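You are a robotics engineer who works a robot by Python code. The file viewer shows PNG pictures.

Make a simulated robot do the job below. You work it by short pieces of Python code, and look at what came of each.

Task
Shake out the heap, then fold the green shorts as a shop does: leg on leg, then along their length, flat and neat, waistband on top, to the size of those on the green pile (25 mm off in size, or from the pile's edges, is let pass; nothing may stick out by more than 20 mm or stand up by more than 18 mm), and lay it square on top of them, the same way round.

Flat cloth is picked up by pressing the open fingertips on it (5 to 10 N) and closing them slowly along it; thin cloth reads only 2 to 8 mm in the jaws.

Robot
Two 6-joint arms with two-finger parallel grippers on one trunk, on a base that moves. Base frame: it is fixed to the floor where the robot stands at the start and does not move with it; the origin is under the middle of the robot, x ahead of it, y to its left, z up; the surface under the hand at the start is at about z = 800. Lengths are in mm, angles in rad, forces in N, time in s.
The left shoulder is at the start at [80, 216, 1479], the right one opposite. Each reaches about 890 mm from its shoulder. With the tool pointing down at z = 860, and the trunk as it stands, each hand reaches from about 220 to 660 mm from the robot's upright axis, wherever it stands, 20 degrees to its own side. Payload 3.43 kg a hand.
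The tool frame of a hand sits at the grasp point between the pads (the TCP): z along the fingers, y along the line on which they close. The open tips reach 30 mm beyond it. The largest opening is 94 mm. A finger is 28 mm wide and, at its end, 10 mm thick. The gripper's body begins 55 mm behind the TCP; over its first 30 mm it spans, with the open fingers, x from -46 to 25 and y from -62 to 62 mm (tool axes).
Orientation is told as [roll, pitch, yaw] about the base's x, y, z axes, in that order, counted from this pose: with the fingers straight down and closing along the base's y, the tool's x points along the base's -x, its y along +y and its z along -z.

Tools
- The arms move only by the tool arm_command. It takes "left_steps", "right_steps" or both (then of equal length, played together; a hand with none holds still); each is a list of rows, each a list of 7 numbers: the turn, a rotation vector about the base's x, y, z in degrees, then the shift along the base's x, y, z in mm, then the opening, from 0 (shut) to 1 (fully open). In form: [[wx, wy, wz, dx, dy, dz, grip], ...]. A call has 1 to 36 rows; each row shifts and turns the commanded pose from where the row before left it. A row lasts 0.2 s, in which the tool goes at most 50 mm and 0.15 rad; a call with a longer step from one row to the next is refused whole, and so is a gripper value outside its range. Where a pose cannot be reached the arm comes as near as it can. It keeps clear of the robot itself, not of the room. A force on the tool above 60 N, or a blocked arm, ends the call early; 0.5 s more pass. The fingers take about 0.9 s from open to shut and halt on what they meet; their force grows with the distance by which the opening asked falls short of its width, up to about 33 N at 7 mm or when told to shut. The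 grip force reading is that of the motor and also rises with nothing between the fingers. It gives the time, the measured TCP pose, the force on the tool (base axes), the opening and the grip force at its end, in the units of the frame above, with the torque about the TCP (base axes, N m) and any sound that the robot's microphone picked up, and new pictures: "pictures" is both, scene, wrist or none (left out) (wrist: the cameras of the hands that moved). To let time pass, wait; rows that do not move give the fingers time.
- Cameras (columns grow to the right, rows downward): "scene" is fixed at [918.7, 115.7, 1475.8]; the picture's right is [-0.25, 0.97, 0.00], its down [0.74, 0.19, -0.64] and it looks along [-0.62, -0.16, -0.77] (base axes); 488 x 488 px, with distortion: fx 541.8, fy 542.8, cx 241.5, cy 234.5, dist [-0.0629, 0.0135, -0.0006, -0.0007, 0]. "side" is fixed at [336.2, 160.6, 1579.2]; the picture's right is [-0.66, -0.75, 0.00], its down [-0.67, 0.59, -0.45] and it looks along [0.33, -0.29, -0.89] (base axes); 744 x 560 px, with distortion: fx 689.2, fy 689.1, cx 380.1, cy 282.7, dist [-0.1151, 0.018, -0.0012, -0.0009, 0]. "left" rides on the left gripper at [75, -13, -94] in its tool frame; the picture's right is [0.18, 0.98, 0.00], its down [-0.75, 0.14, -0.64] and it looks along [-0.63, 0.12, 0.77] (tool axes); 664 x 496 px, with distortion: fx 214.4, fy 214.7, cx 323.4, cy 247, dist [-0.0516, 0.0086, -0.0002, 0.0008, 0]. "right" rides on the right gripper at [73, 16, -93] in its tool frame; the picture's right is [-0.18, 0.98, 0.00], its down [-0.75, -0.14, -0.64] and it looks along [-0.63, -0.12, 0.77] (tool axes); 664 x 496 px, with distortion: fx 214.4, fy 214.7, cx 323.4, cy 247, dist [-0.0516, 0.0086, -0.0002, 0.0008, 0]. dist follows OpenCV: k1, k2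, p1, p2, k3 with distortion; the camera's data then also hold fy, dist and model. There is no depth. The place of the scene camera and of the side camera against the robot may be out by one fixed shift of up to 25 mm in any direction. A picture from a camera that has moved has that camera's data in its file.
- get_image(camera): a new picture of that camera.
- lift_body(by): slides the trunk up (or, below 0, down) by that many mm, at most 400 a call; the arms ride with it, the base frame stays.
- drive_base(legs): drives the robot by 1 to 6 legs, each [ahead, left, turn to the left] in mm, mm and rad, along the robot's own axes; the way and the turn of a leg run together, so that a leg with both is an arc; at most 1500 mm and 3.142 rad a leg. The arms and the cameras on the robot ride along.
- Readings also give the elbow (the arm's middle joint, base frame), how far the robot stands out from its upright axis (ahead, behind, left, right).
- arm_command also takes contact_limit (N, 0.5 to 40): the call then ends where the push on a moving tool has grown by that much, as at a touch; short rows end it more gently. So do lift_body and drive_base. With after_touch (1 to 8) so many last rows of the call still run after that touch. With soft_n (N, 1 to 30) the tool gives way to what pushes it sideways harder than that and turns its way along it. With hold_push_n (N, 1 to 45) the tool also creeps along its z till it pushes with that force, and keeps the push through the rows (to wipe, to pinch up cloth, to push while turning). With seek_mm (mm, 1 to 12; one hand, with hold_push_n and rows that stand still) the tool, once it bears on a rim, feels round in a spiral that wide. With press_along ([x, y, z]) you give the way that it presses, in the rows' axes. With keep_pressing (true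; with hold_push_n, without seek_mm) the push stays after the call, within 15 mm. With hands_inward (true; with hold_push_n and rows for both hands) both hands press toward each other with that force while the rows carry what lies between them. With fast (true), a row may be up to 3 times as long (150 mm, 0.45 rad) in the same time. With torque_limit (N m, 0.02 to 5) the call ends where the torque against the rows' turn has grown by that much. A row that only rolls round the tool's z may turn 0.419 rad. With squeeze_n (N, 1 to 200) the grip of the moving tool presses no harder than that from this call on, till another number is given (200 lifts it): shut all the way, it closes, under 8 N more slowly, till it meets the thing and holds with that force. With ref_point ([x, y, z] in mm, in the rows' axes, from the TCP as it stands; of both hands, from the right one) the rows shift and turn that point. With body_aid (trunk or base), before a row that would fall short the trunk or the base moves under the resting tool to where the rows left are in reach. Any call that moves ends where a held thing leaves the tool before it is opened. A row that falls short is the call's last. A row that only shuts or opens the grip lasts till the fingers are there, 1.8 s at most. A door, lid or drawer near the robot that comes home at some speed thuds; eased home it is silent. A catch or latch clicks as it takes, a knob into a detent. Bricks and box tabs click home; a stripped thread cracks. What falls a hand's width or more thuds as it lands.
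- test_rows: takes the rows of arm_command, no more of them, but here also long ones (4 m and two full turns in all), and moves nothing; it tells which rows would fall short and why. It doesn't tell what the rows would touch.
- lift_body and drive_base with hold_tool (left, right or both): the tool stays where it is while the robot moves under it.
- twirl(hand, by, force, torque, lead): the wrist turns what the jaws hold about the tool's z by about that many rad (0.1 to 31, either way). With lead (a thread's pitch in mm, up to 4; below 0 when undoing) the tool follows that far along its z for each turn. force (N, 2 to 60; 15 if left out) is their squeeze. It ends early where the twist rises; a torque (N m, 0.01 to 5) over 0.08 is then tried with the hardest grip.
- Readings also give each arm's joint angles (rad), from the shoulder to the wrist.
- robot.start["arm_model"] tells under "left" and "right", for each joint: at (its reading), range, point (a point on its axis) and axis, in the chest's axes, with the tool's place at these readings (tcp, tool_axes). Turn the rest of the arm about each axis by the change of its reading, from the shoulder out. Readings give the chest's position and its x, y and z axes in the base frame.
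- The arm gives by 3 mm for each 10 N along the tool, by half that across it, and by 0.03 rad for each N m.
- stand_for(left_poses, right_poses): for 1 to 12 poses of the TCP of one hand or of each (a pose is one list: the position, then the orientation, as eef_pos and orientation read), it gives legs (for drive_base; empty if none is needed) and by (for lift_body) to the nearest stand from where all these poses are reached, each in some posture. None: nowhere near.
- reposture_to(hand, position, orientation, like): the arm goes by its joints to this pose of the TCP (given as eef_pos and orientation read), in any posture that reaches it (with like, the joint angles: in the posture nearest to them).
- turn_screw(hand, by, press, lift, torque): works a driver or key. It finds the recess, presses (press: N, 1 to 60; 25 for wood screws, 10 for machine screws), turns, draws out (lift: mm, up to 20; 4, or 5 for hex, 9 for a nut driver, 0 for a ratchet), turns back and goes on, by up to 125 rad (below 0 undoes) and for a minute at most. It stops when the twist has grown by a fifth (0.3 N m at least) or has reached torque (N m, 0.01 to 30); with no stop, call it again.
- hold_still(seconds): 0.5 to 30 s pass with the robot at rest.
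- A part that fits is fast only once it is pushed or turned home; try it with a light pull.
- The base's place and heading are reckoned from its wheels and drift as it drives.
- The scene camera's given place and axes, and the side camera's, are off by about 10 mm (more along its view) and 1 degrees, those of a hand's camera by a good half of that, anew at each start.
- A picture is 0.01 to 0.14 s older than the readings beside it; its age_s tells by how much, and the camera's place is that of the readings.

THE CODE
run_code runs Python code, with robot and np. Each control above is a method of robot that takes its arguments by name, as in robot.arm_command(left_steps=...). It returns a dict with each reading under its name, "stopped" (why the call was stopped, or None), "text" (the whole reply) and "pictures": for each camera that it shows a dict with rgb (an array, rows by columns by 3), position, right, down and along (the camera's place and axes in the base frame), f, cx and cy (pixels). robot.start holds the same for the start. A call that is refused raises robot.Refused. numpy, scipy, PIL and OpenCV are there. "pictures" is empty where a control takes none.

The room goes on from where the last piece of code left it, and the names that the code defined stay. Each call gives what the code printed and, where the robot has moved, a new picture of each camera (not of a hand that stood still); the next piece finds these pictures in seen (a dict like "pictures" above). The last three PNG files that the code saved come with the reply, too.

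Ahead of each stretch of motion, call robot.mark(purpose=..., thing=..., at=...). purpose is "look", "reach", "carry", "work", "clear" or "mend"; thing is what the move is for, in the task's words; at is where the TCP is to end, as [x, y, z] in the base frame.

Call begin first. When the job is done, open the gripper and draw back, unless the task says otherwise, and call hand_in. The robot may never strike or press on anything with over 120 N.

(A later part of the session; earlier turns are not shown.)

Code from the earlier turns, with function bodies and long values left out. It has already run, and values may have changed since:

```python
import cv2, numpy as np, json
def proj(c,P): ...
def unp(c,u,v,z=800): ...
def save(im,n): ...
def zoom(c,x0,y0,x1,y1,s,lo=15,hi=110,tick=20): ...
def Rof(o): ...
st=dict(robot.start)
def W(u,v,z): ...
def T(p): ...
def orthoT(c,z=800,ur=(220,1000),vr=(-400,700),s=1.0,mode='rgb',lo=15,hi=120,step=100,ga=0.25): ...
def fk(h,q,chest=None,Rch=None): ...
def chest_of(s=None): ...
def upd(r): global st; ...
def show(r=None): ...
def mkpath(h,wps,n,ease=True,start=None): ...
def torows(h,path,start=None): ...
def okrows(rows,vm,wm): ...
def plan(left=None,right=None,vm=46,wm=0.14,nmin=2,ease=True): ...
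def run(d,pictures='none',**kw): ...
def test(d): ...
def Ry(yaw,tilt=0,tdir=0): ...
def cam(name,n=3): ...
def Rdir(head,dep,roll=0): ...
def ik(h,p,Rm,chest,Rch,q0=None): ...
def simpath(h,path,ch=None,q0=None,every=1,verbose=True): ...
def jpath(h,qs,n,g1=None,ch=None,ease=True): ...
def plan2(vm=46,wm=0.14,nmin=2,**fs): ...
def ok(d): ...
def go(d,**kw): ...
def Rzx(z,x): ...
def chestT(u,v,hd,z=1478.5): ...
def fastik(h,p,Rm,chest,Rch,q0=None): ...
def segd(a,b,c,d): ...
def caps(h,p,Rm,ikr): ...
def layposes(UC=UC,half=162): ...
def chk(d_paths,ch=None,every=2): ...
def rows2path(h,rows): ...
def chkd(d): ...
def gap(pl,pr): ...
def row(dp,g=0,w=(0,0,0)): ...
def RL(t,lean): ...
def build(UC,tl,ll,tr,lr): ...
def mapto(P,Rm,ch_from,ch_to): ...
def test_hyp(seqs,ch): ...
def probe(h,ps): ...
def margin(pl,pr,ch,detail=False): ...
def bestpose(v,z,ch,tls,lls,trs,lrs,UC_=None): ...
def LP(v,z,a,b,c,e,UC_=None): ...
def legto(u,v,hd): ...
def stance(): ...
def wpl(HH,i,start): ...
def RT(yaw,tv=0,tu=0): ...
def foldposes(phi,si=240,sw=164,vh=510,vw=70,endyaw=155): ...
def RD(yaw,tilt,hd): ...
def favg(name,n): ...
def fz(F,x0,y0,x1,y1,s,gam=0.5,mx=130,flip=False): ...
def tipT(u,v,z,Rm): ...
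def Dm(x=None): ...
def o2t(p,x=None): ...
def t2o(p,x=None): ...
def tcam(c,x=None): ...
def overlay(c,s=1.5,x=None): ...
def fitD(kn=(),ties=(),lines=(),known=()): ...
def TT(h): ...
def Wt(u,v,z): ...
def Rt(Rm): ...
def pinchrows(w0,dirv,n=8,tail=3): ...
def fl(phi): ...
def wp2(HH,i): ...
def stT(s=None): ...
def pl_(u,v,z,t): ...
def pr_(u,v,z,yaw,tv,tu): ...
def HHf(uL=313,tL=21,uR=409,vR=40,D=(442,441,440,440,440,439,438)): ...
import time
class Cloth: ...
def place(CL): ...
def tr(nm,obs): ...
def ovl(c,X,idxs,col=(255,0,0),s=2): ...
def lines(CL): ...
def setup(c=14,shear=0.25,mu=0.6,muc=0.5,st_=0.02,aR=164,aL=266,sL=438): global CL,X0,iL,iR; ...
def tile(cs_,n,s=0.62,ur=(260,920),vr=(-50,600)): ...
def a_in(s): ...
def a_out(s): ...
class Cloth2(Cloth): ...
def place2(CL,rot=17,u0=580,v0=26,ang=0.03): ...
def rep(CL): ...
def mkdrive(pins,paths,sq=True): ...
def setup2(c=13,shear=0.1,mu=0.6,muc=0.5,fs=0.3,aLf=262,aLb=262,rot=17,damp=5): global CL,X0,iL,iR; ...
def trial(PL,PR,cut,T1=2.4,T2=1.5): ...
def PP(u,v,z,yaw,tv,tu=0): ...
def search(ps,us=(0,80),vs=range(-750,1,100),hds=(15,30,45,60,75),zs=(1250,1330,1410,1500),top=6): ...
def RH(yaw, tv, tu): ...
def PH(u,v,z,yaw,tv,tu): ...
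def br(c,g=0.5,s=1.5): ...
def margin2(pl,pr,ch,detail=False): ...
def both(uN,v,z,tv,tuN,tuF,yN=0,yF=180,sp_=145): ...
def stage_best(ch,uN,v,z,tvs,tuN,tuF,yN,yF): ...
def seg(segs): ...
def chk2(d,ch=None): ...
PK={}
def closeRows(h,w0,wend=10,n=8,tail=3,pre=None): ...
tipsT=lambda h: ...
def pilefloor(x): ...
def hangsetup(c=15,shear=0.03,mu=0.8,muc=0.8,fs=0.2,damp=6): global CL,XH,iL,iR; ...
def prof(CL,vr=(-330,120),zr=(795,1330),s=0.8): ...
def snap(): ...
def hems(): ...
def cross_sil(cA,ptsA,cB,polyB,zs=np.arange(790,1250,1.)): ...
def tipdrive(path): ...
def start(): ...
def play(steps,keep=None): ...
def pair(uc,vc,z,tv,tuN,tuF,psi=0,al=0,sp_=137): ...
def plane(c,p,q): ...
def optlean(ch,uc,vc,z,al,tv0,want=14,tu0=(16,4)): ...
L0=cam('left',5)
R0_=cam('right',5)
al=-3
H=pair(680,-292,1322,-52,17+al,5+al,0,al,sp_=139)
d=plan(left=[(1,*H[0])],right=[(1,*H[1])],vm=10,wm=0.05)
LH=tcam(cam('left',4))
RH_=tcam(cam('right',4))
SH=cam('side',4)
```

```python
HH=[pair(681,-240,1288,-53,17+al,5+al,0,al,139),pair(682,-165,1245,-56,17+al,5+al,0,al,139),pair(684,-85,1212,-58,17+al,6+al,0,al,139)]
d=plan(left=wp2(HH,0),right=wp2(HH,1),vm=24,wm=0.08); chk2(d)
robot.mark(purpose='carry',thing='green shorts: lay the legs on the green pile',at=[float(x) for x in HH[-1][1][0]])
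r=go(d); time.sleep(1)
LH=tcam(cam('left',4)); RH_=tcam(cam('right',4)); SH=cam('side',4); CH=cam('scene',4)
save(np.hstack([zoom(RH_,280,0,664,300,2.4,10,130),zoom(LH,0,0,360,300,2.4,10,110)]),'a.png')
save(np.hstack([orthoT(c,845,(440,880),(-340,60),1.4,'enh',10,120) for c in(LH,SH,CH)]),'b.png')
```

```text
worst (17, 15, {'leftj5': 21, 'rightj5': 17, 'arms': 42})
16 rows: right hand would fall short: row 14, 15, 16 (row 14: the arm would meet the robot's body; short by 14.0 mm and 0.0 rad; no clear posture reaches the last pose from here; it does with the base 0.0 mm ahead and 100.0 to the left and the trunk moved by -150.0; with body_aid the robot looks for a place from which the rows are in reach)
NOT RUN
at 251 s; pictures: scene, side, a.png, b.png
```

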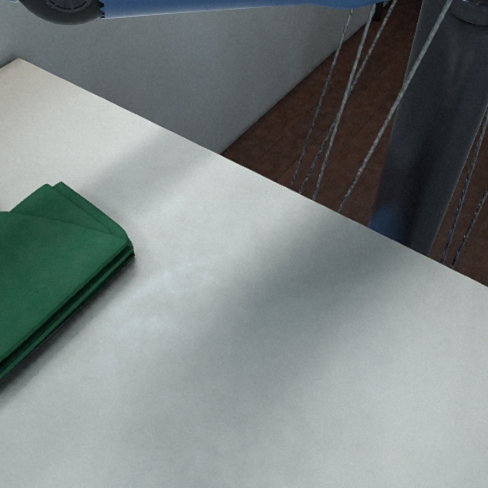

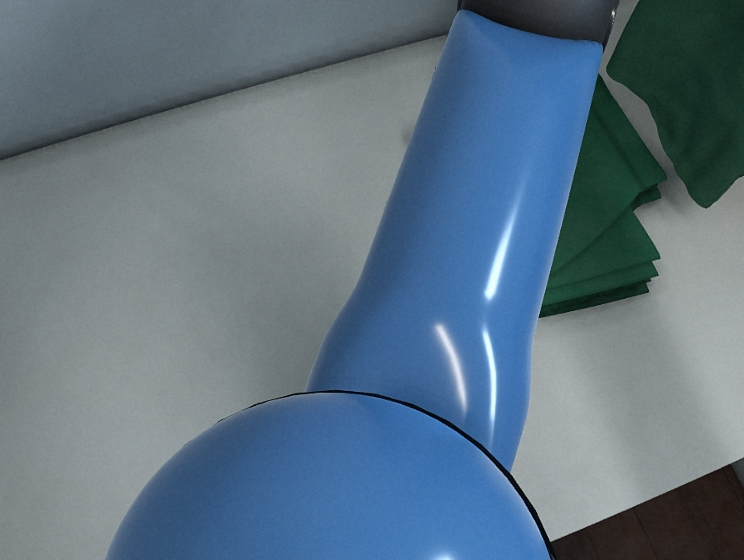

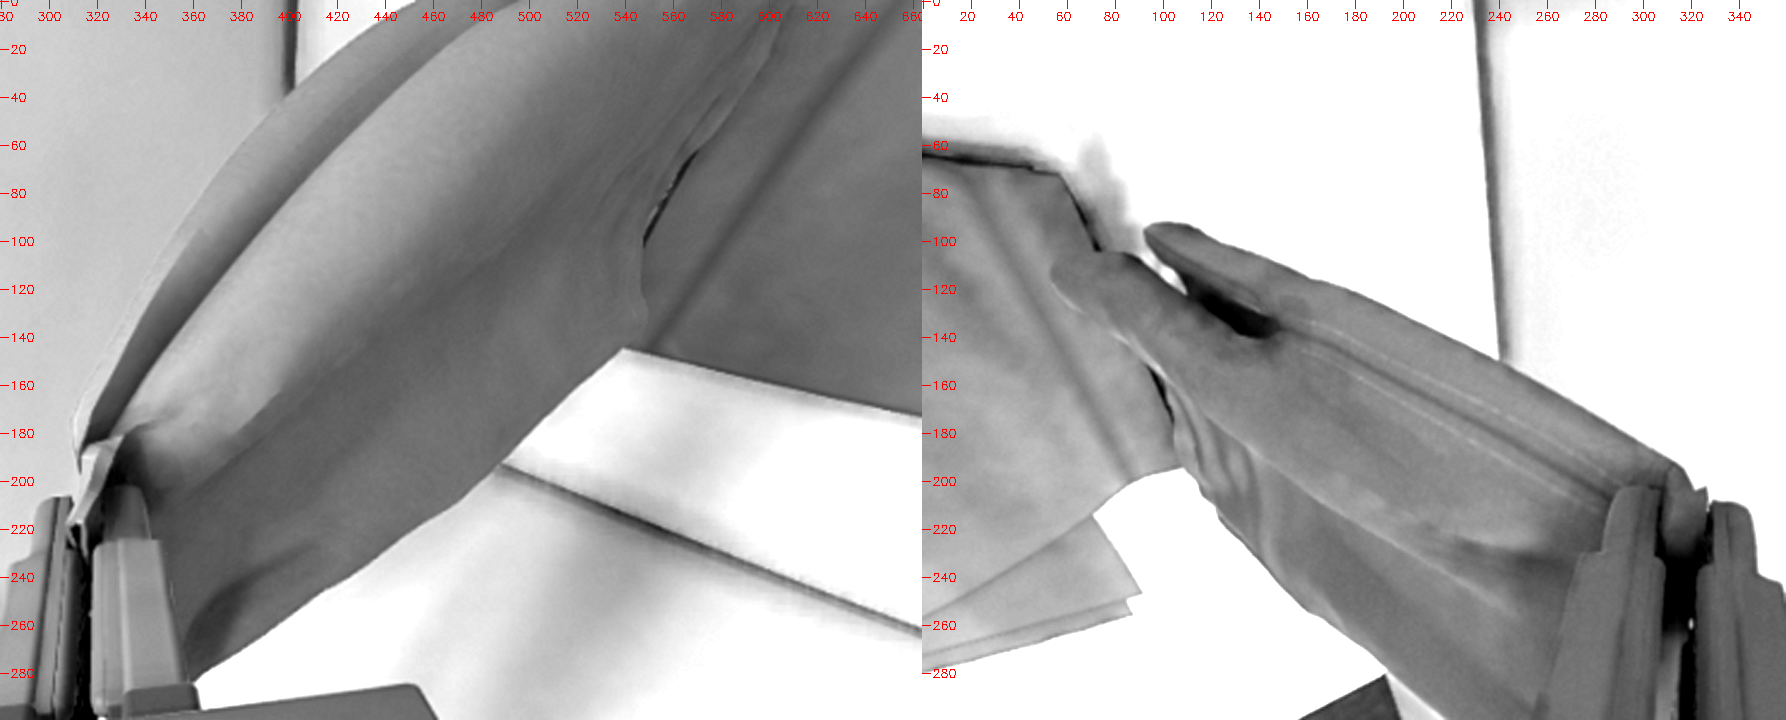

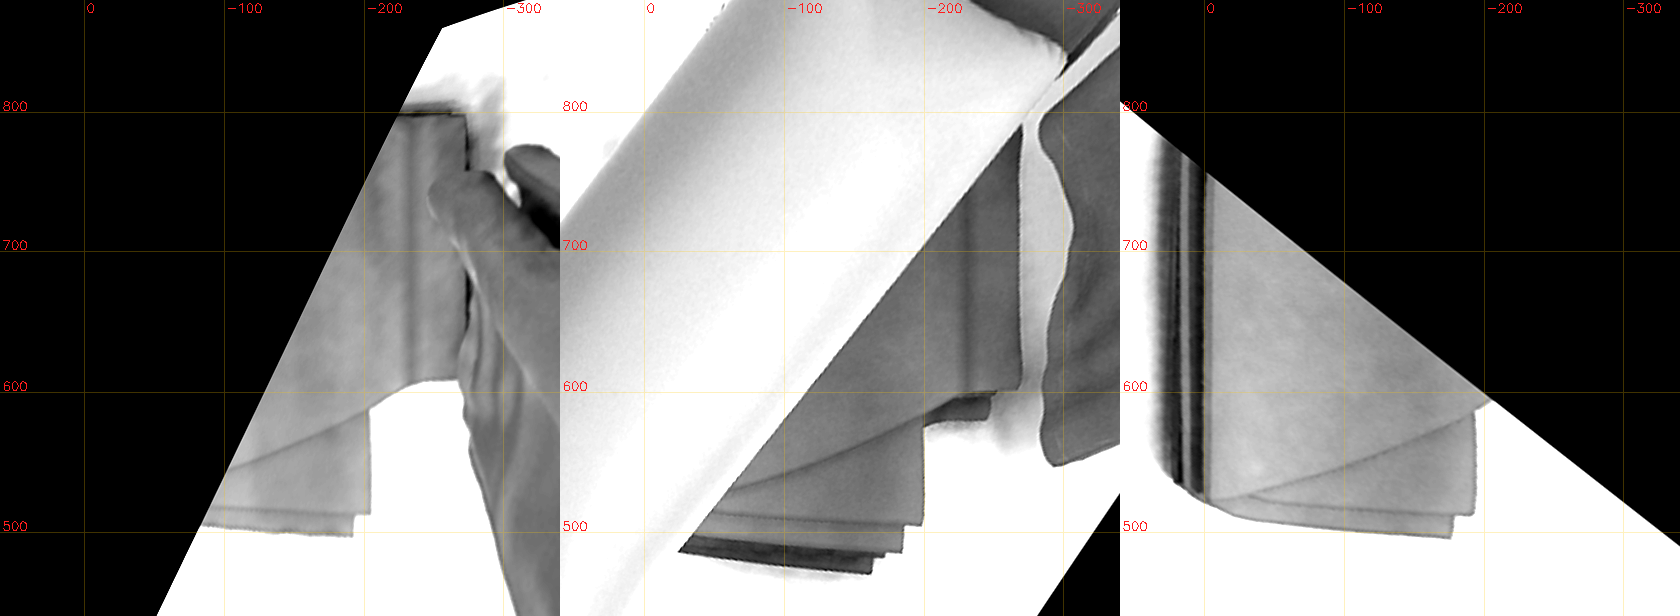

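```python
import re
cur=chest_of()
def inchest(P,ch=None): ch=ch or cur; return ch[1].T@(P-ch[0])
def shortrows(seqs,ch=None):
    ch=ch or cur
    d={h:torows(h,[(*mapto(p[0],p[1],ch,cur),0) for p in ps]) for h,ps in seqs.items()}
    r=robot.test_rows(**{h+'_steps':v for h,v in d.items()}); return r['text'] if isinstance(r,dict) else str(r)
def firstshort(t):
    m=re.search(r'\(row (\d+): ([^;]*);',t); return (int(m.group(1)),m.group(2)) if m else None
for z,tv in((1212,-58),(1150,-55),(1090,-50),(1015,-40),(945,-20)):
    vs=np.arange(-220,61,10); ps=[pair(686,v,z,tv,14,3,0,-2,139) for v in vs]
    t=shortrows({'right':[p[1] for p in ps],'left':[p[0] for p in ps]}); f=firstshort(t)
    if f:
        p=ps[f[0]-1][1]; r=fastik('right',*p,*cur); print(z,vs[f[0]-1],t[:10],f[1],'q',r[0].round(2),'E',inchest(r[2]).round(),'W',inchest(r[3]).round(),'S',inchest(r[1]).round())
    else: print(z,t)
```

```text
1212 -110 right hand the arm would meet the robot's body q [-0.95  1.16  0.    1.17 -1.13 -1.88 -0.52] E [ 281.   67. -112.] W [429. 275.  80.] S [  80. -216.    0.]
1150 60 left hand  joint 5 at its end (1 is at the shoulder) q [-1.2   1.27  0.    0.74 -1.08 -1.94 -0.09] E [210. 116. -73.] W [322. 399.  28.] S [  80. -216.    0.]
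1090 50 left hand  joint 5 at its end (1 is at the shoulder) q [-1.17  1.15  0.    0.85 -0.98 -1.91 -0.04] E [ 216.  102. -115.] W [336. 382. -16.] S [  80. -216.    0.]
1015 30 left hand  joint 5 at its end (1 is at the shoulder) q [-1.1   1.    0.    1.   -0.79 -1.87  0.01] E [ 228.   74. -163.] W [367. 345. -63.] S [  80. -216.    0.]
945 -20 left hand  joint 5 at its end (1 is at the shoulder) q [-0.91  0.85  0.    1.22 -0.4  -1.82  0.01] E [ 261.   19. -211.] W [443. 254. -93.] S [  80. -216.    0.]
at 251 s; pictures: scene, side
```

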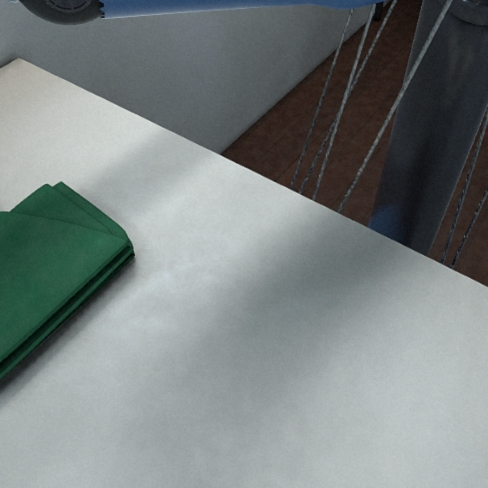

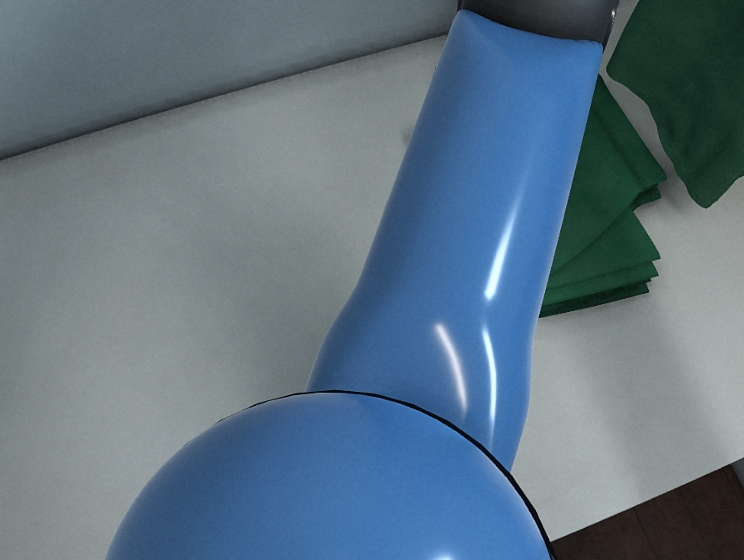

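```python
def parse(t):
    out={}
    for m in re.finditer(r'(left|right) hand would fall short: row ([\d, ]+)[^(]*\(row (\d+): ([^;]*);',t): out[m.group(1)]=(int(m.group(3)),m.group(4))
    return out
for z,tv,tuN in((1212,-58,14),(1212,-70,14),(1212,-58,24),(1150,-55,14),(1090,-50,14),(1015,-40,18),(945,-20,20)):
    vs=np.arange(-220,61,10); ps=[pair(686,v,z,tv,tuN,3,0,-2,139) for v in vs]
    f=parse(shortrows({'right':[p[1] for p in ps],'left':[p[0] for p in ps]}))
    if 'right' in f:
        k=f['right'][0]-1; p=ps[k][1]; r=fastik('right',*p,*cur); print(z,tv,tuN,'v',vs[k],f['right'][1],'q',r[0].round(2),'E',inchest(r[2]).round(),'W',inchest(r[3]).round())
    else: print(z,f)
```

```text
1212 -58 14 v -110 the arm would meet the robot's body q [-0.95  1.16  0.    1.17 -1.13 -1.88 -0.52] E [ 281.   67. -112.] W [429. 275.  80.]
1212 -70 14 v -130 the arm would meet the robot's body q [-0.95  1.08  0.    1.19 -1.3  -1.76 -0.55] E [ 275.   59. -138.] W [429. 277.  38.]
1212 -58 24 v -110 the arm would meet the robot's body q [-0.95  1.04  0.    1.41 -1.06 -1.79 -0.61] E [ 273.   54. -150.] W [407. 242.  72.]
1150 -55 14 v -100 the arm would meet the robot's body q [-0.96  1.06  0.    1.2  -1.07 -1.88 -0.42] E [ 272.   58. -145.] W [426. 278.  28.]
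1090 -50 14 v -90 the arm would meet the robot's body q [-0.95  0.98  0.    1.21 -0.96 -1.87 -0.32] E [ 266.   47. -170.] W [427. 276. -16.]
1015 -40 18 v -60 the arm would meet the robot's body q [-0.96  0.86  0.    1.29 -0.77 -1.82 -0.18] E [ 251.   29. -208.] W [415. 264. -67.]
945 -20 20 v -10 the arm would meet the other arm q [-0.93  0.78  0.    1.33 -0.42 -1.77  0.01] E [ 247.   10. -232.] W [ 420.  244. -101.]
at 251 s; pictures: scene, side
```

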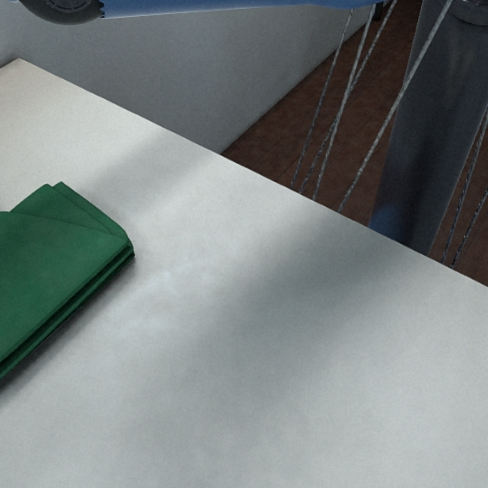

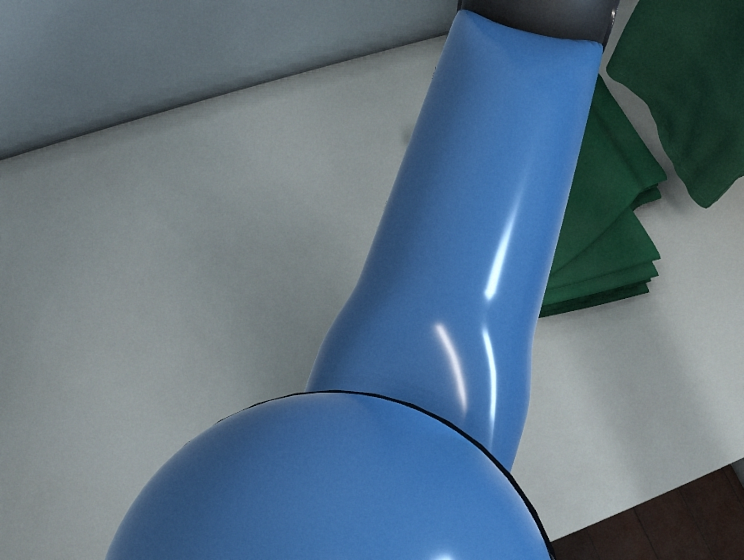

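```python
_m2=margin2
def margin2(pl,pr,ch,detail=False):
    m=_m2(pl,pr,ch,True)
    if m[0]==-999: return m if detail else -999
    dd=dict(m[1])
    for h,pp in(('left',pl),('right',pr)):
        if pp is not None: dd[h+'sh']=round((fastik(h,pp[0],pp[1],*ch)[0][0]+0.94)*400)
    mm=min(dd.values()); return (mm,{k:v for k,v in dd.items() if v<mm+30}) if detail else mm
print(st['left_joint angles'],st['right_joint angles'])
WP3=[(695,5,1090,(-25,-35,-45,-55),-2),(700,-12,1015,(-10,-20,-30,-40),-1),(690,-60,1205,(-45,-55,-65),-2),(704,-80,945,(0,-10,-20),0),(711,-230,866,(0,-8,-16),0)]
t0=time.time(); res=[]
for u0 in(20,55):
  for v0 in(80,120,160,200,240,280):
    for hd in(-20,-26,-32,-38,-44):
      for zc in(1200,1248,1300):
        ch=chestT(u0,v0,hd,zc); o=[]
        for uc,vc,z,tvs,al in WP3:
            o.append(max((margin2(*pair(uc,vc,z,tv,tuN+al,tuF+al,0,al),ch),tv,tuN,tuF) for tv in tvs for tuN,tuF in((18,6),(24,9),(30,14),(34,20))))
            if o[-1][0]<-15: break
        res.append((min(x[0] for x in o)-100*(len(WP3)-len(o)),u0,v0,hd,zc,o))
res.sort(key=lambda x:-x[0]); print(time.time()-t0)
for r_ in res[:10]: print(r_)
```

```text
[0.054, 1.513, 0.0, 0.869, 0.628, -1.642, -2.197] [-0.623, 1.393, 0.0, 1.124, -0.874, -1.845, -0.737]
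18.787877321243286
(-1, 55, 120, -26, 1248, [(-1, -35, 34, 20), (5, -40, 30, 14), (10, -55, 34, 20), (7, -20, 30, 14), (36, -16, 34, 20)])
(-4, 55, 80, -20, 1248, [(-4, -35, 34, 20), (-3, -40, 30, 14), (15, -55, 34, 20), (-1, -20, 30, 14), (24, -16, 34, 20)])
(-4, 55, 160, -32, 1248, [(-4, -35, 34, 20), (7, -30, 30, 14), (6, -55, 34, 20), (13, -20, 30, 14), (44, -16, 34, 20)])
(-8, 55, 80, -20, 1200, [(-8, -45, 30, 14), (4, -40, 30, 14), (10, -55, 34, 20), (0, -20, 30, 14), (-5, -16, 30, 14)])
(-8, 55, 200, -38, 1248, [(-8, -35, 34, 20), (10, -30, 34, 20), (3, -55, 34, 20), (19, -20, 30, 14), (50, -16, 34, 20)])
(-11, 20, 80, -26, 1248, [(-11, -35, 30, 14), (-10, -40, 34, 20), (9, -45, 34, 20), (-7, -20, 30, 14), (29, -16, 34, 20)])
(-11, 55, 240, -44, 1248, [(-11, -35, 34, 20), (13, -30, 34, 20), (3, -45, 34, 20), (25, -20, 30, 14), (27, -16, 34, 20)])
(-12, 55, 80, -20, 1300, [(-5, -35, 30, 14), (-12, -30, 30, 14), (16, -55, 34, 20), (0, 0, 30, 14), (21, -16, 34, 20)])
(-13, 20, 80, -26, 1200, [(-13, -35, 34, 20), (-6, -40, 24, 9), (0, -45, 34, 20), (-5, -20, 30, 14), (28, -16, 30, 14)])
(-13, 55, 120, -20, 1200, [(9, -45, 34, 20), (11, -40, 30, 14), (31, -65, 34, 20), (8, -20, 30, 14), (-13, -16, 34, 20)])
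at 251 s; pictures: none, as the robot has not moved
```

```python
HH=[pair(681,-245,1280,-53,17+al,5+al,0,al,139),pair(683,-190,1226,-55,18+al,6+al,0,al,139)]
d=plan(left=wp2(HH,0),right=wp2(HH,1),vm=22,wm=0.08); chk2(d)
if ok(d):
    r=run(d)
    leg=legto(56,272,-39.8); print(leg)
    r=upd(robot.drive_base(legs=[leg])); show(r); print(r['stopped'],stance()); time.sleep(1)
    L0=cam('left',4); R0_=cam('right',4); LH=tcam(L0); RH_=tcam(R0_); SH=cam('side',4); CH=cam('scene',4); print(tipsT('left'),tipsT('right'))
    save(np.hstack([zoom(RH_,280,0,664,300,2.4,10,130),zoom(LH,0,0,360,300,2.4,10,110)]),'a.png')
    save(np.hstack([orthoT(c,845,(440,880),(-340,60),1.4,'enh',10,120) for c in(LH,SH,CH)]),'b.png')
```

```text
worst (23, 3, {'leftj5': 50, 'rightj5': 23, 'arms': 52})
9 rows: every row is in reach
left W [ 657.9 -402.8 1243.8] T [ 758.3 -141.6 1243.8] o [0.96 0.06 2.88] F [-2.9, 2.5, 0.5] w 10.8 gf 30.7 q [ 0.2   1.1   0.    1.46  0.74 -1.78 -2.11]
right W [ 520.6 -354.6 1242.1] T [ 612.8 -145.6 1242.1] o [-0.98 -0.18 -0.09] F [6.2, -6.8, 1.2] w 7.4 gf 23.1 q [-0.8   1.14  0.    1.33 -0.99 -1.85 -0.68]
base [107.2, 134.2, -1.062] chest [110.0, 136.1, 1248.3] t 253.5
[-66.47143287596141, 82.09130410210362, -0.0007192744298374354]
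left W [ 693.1 -310.1 1242.7] T [ 758.1  -42.4 1242.7] o [0.96 0.06 2.88] F [-1.4, 3.7, 0.2] w 10.8 gf 30.1 q [ 0.2   1.1   0.    1.46  0.74 -1.78 -2.11]
right W [ 555.8 -262.4 1241.6] T [ 612.8  -46.9 1241.6] o [-0.98 -0.18 -0.09] F [4.2, -7.0, 0.7] w 7.4 gf 22.8 q [-0.8   1.14  0.    1.32 -0.99 -1.85 -0.68]
base [143.0, 234.6, -1.065] chest [146.3, 230.1, 1248.3] t 255.3
None (array([  54.6,  267.2, 1248.3]), np.float64(-39.88))
[ 753.7  -90.4 1225.4] [ 614.4  -91.1 1225.1]
at 257 s; pictures: scene, right, left, side, a.png, b.png
```

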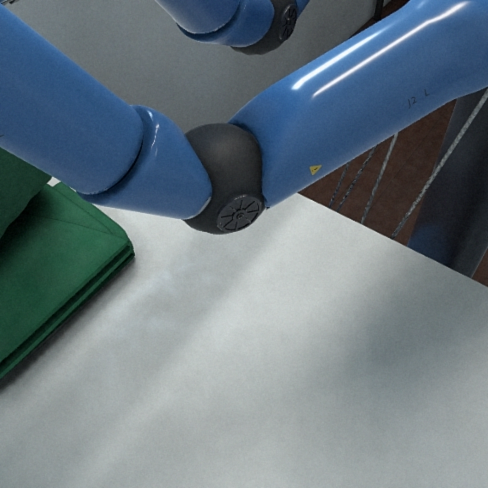

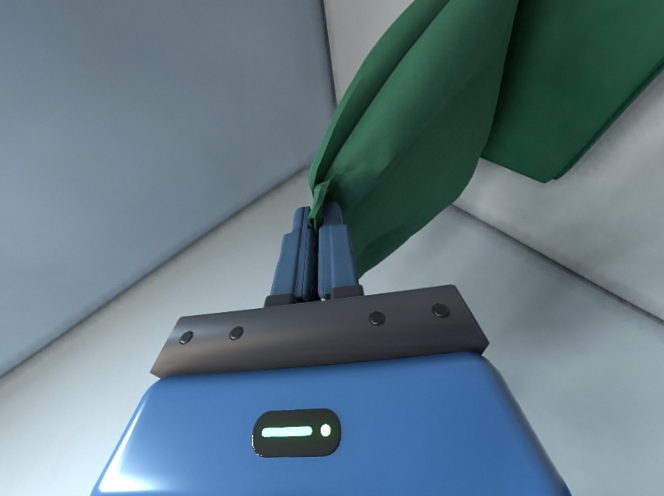

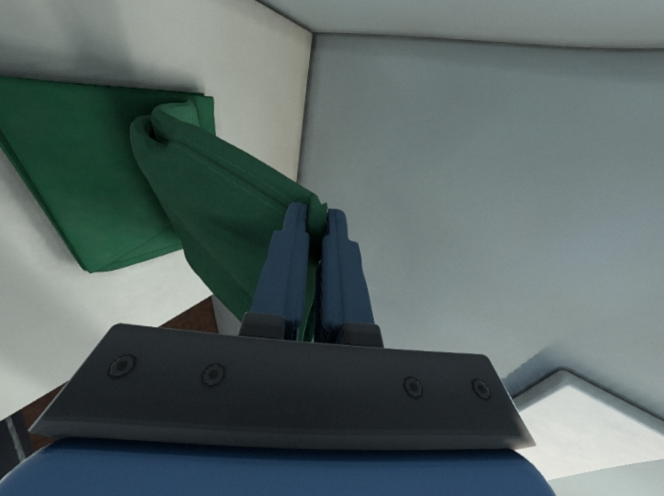

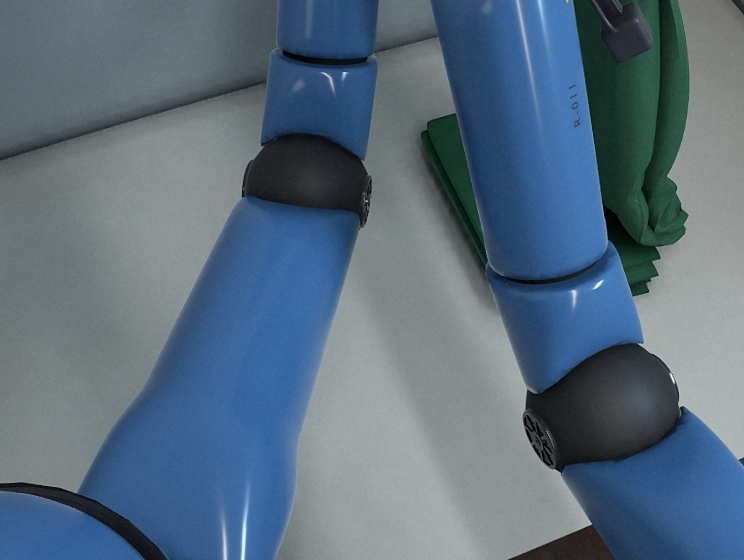

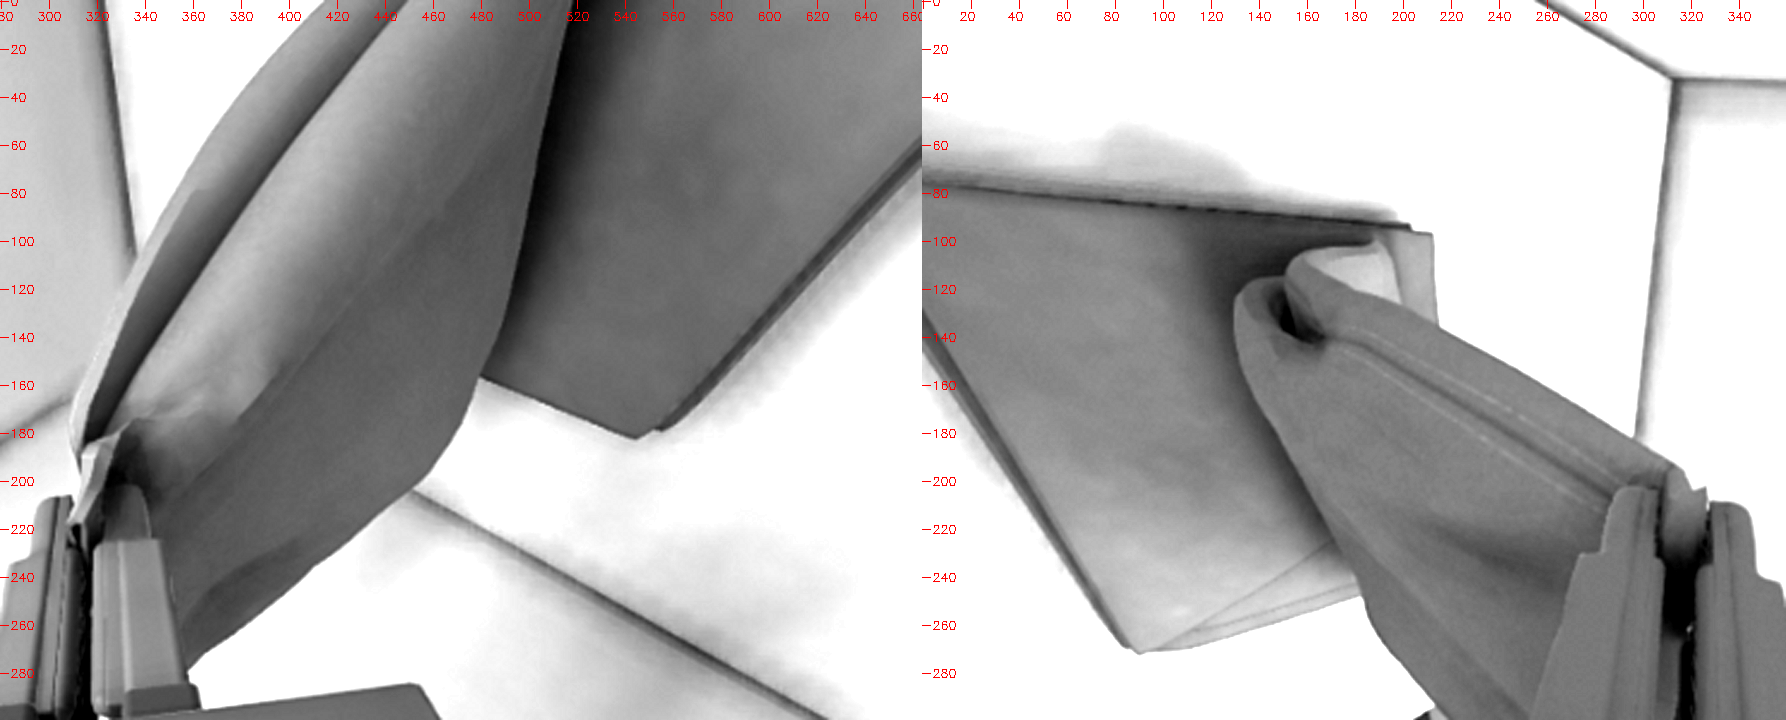

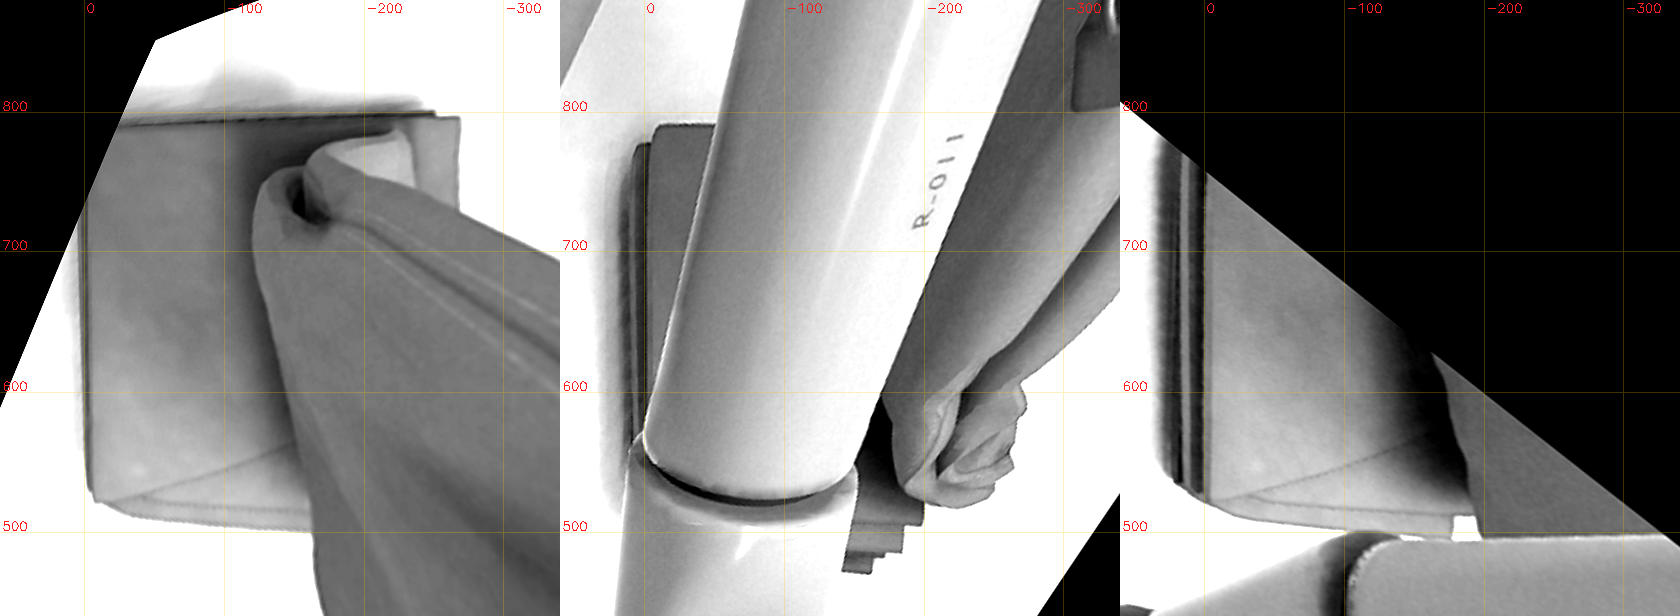

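```python
SH=cam('side',10); L0=cam('left',8); R0_=cam('right',4)
save(np.hstack([zoom(SH,580,110,720,300,5.5,15,130),zoom(L0,110,70,250,260,5.5,10,130)]),'a.png')
fitD(known=[(L0,(212,97),W(*PK['wf'])),(L0,(91,271),W(*PK['nl'])),(R0_,(544,182),W(795,-11,840))],
     lines=[(R0_,(485,158),(538,179),0,795,840),(R0_,(456,206),(620,296),0,973.5,800),(L0,(10,417),(110,357),0,260,800),(L0,(10,80),(180,94.5),0,795,840)])
print(tipsT('left'),tipsT('right'))
```

```text
drift T [  0.9 -18.5   0. ] deg -1.64 res [-0.6  0.2 -0.2 -0.1 -0.3  0.   0.4  0.1  0.2  0.2  0.2  0.2 -0.   0.1  0.   0.1  0.1  0.2  0.1 -0.   0.8 -1.9 -0.4 -0.1  0.3  0.4  0.7]
[]
[ 754.8  -91.2 1225.4] [ 615.6  -90.5 1225.1]
at 257 s; pictures: a.png
```

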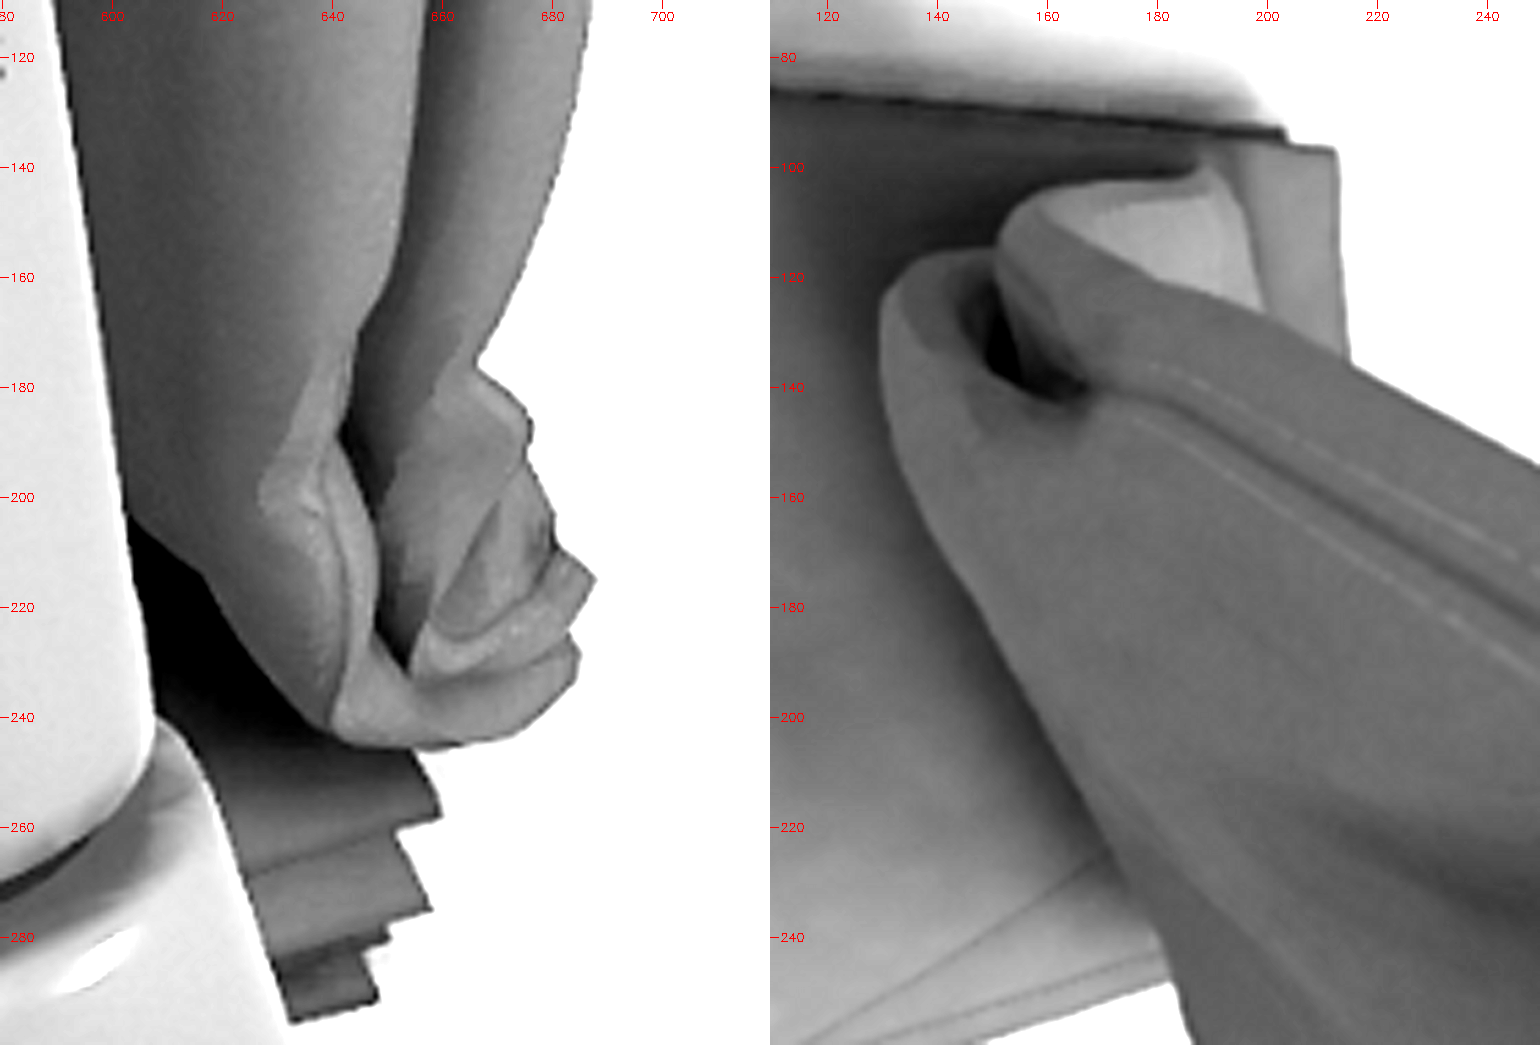

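```python
HH=[pair(684,-42,1222,-57,18,6,-2,0,139),pair(687,-14,1165,-53,19,7,-2,0,139),pair(690,4,1105,-47,20,8,-1,0,139)]
for H in HH: print(margin2(*H,chest_of(),True))
d=plan(left=wp2(HH,0),right=wp2(HH,1),vm=20,wm=0.08); chk2(d)
def look3():
    global LH,RH_,SH,CH,L0,R0_
    L0=cam('left',5); R0_=cam('right',5); LH=tcam(L0); RH_=tcam(R0_); SH=cam('side',5); CH=cam('scene',5); print(tipsT('left'),tipsT('right'))
if ok(d):
    r=run(d); time.sleep(1); look3()
    save(np.hstack([zoom(RH_,280,0,664,300,2.4,10,130),zoom(LH,0,0,360,300,2.4,10,110)]),'a.png')
    save(np.hstack([orthoT(c,845,(440,880),(-340,60),1.4,'enh',10,120) for c in(LH,SH,CH)]),'b.png')
```

```text
(16, {'leftj5': 31, 'rightj5': 22, 'rightsh': 16})
(4, {'leftj5': 25, 'rightj5': 21, 'rightsh': 4})
(3, {'leftj5': 20, 'rightj5': 23, 'arms': 32, 'rightsh': 3})
worst (2, 11, {'leftj5': 21, 'rightj5': 22, 'rightsh': 2})
15 rows: every row is in reach
left W [ 727.9 -221.3 1126.3] T [ 759.    52.9 1126.3] o [0.83 0.09 2.89] F [-0.2, 1.5, 0.4] w 10.8 gf 29.9 q [ 0.33  0.83  0.    1.68  0.71 -1.88 -2.25]
right W [ 591.5 -172.7 1125.5] T [ 614.2   49.7 1125.5] o [-0.86 -0.23 -0.09] F [4.0, -6.0, 2.6] w 7.4 gf 22.7 q [-0.93  0.96  0.    1.33 -0.9  -1.86 -0.4 ]
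base [143.2, 235.1, -1.063] chest [147.6, 233.2, 1248.3] t 261.1
[ 759.3    6.7 1106.1] [ 620.7    8.4 1106.5]
at 261 s; pictures: scene, right, left, side, a.png, b.png
```

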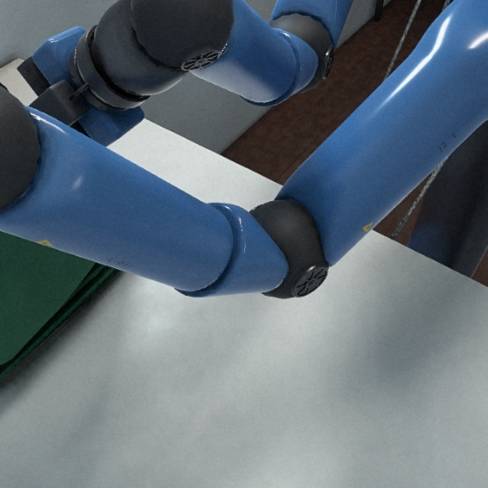

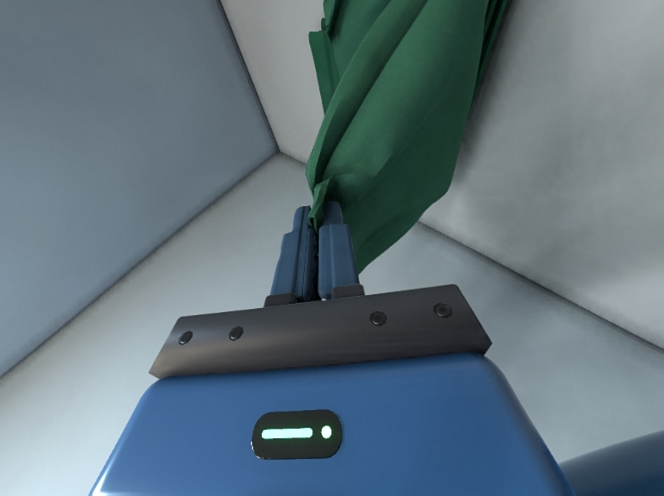

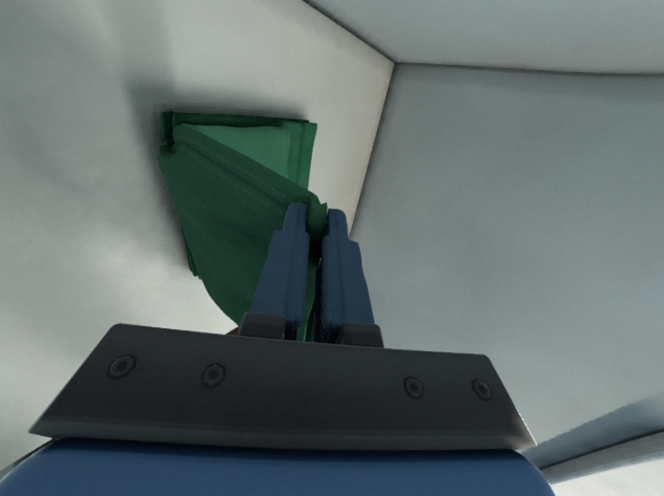

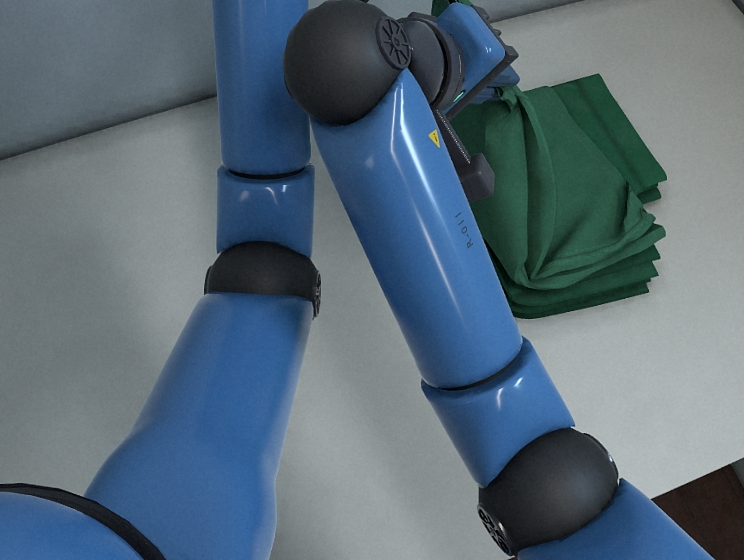

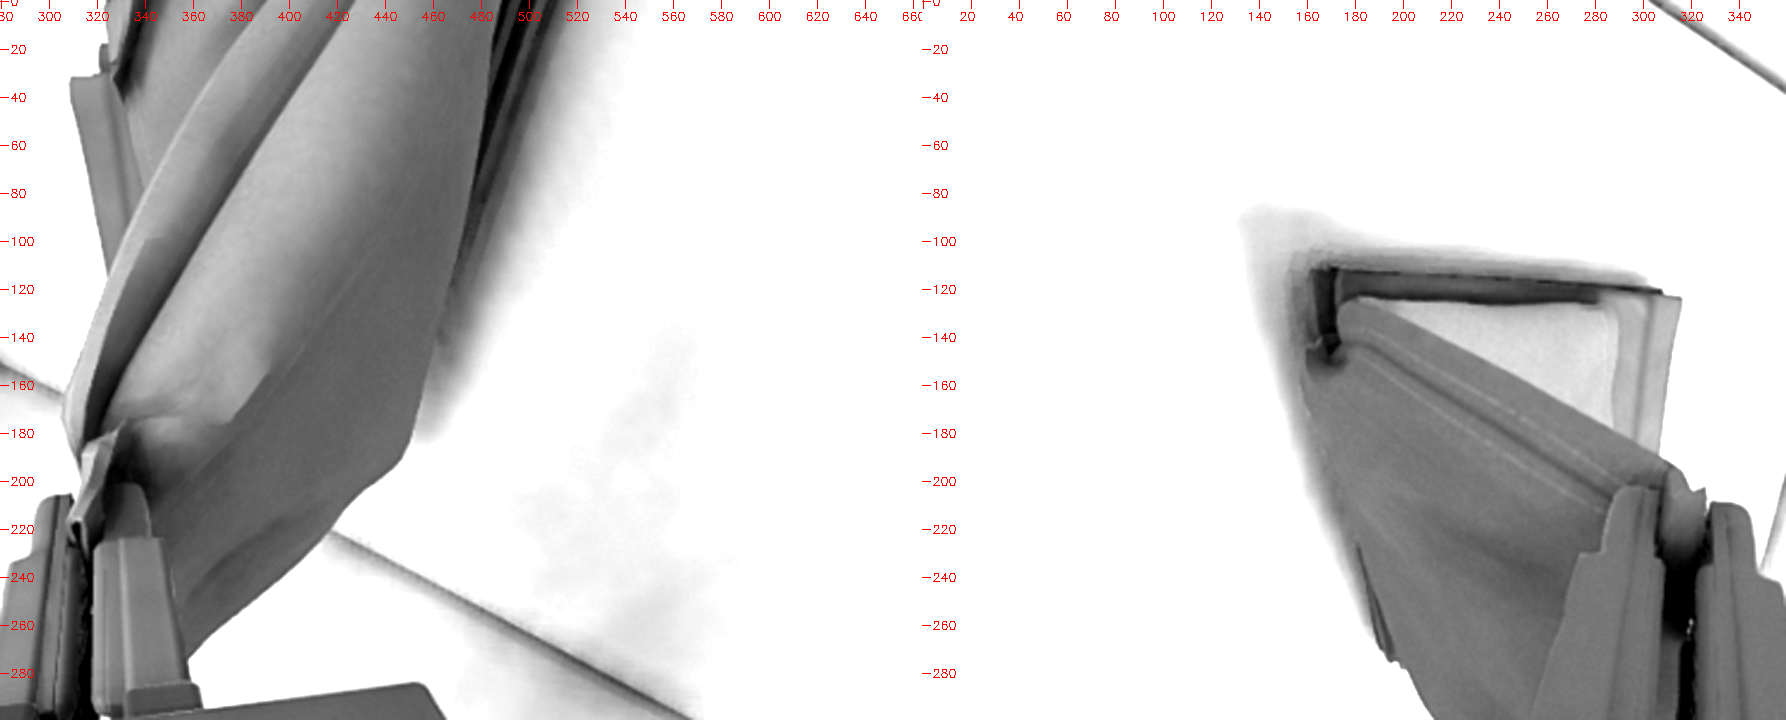

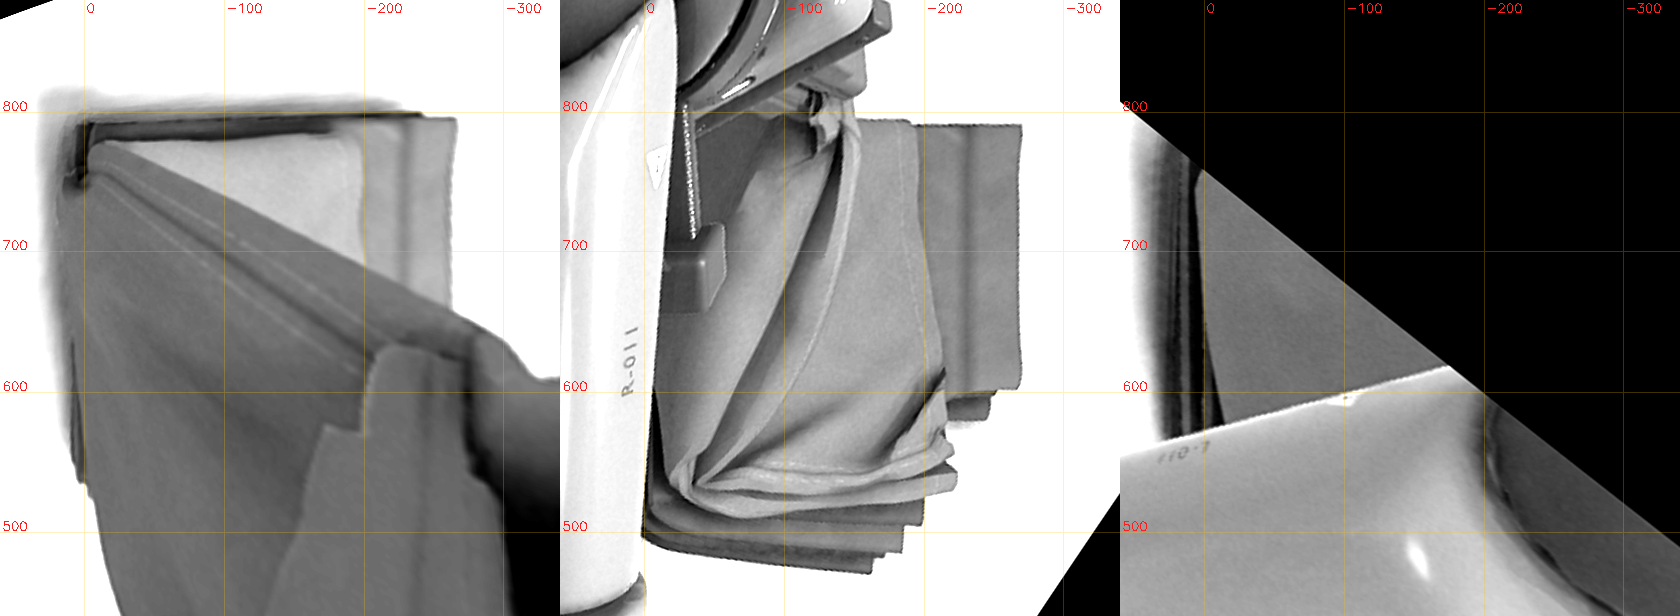

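```python
HH=[pair(694,-40,1052,-40,20,8,-1,0,139),pair(699,-90,1000,-32,20,7,-1,0,139),pair(704,-140,950,-24,19,6,-1,0,139)]
for H in HH: print(margin2(*H,chest_of(),True))
d=plan(left=wp2(HH,0),right=wp2(HH,1),vm=20,wm=0.08); chk2(d)
robot.mark(purpose='work',thing='green shorts: fold along their length on the pile',at=[float(x) for x in pair(711,-234,864,-5,17,5)[1][0]])
if ok(d):
    r=run(d); time.sleep(0.5); look3()
    save(np.hstack([zoom(RH_,240,0,624,300,2.4,10,130),zoom(LH,100,40,460,340,2.4,10,110)]),'a.png')
    save(np.hstack([orthoT(c,860,(440,880),(-340,60),1.4,'enh',10,120) for c in(LH,SH,CH)]),'b.png')
```

```text
(27, {'leftj5': 34, 'rightj5': 33, 'arms': 27, 'rightsh': 50})
(29, {'leftj5': 54, 'rightj5': 48, 'arms': 29})
(32, {'arms': 32})
worst (8, 0, {'leftj5': 21, 'rightj5': 25, 'arms': 31, 'rightsh': 8})
15 rows: every row is in reach
left W [ 689.7 -375.8  977. ] T [ 778.4 -105.   977. ] o [0.42 0.1  2.83] F [0.0, 3.8, 1.2] w 10.8 gf 29.4 q [ 0.01  1.04  0.    0.85  0.25 -1.53 -2.39]
right W [ 553.  -325.9  975.5] T [ 632.9 -107.2  975.5] o [-0.43 -0.3  -0.22] F [3.0, -3.9, 0.1] w 7.4 gf 22.2 q [-0.56  0.84  0.    1.22 -0.33 -1.64 -0.32]
base [143.2, 235.1, -1.063] chest [147.5, 232.8, 1248.3] t 264.7
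[ 773.5 -142.2  949.8] [ 634.6 -139.5  949.5]
at 265 s; pictures: scene, right, left, side, a.png, b.png
```

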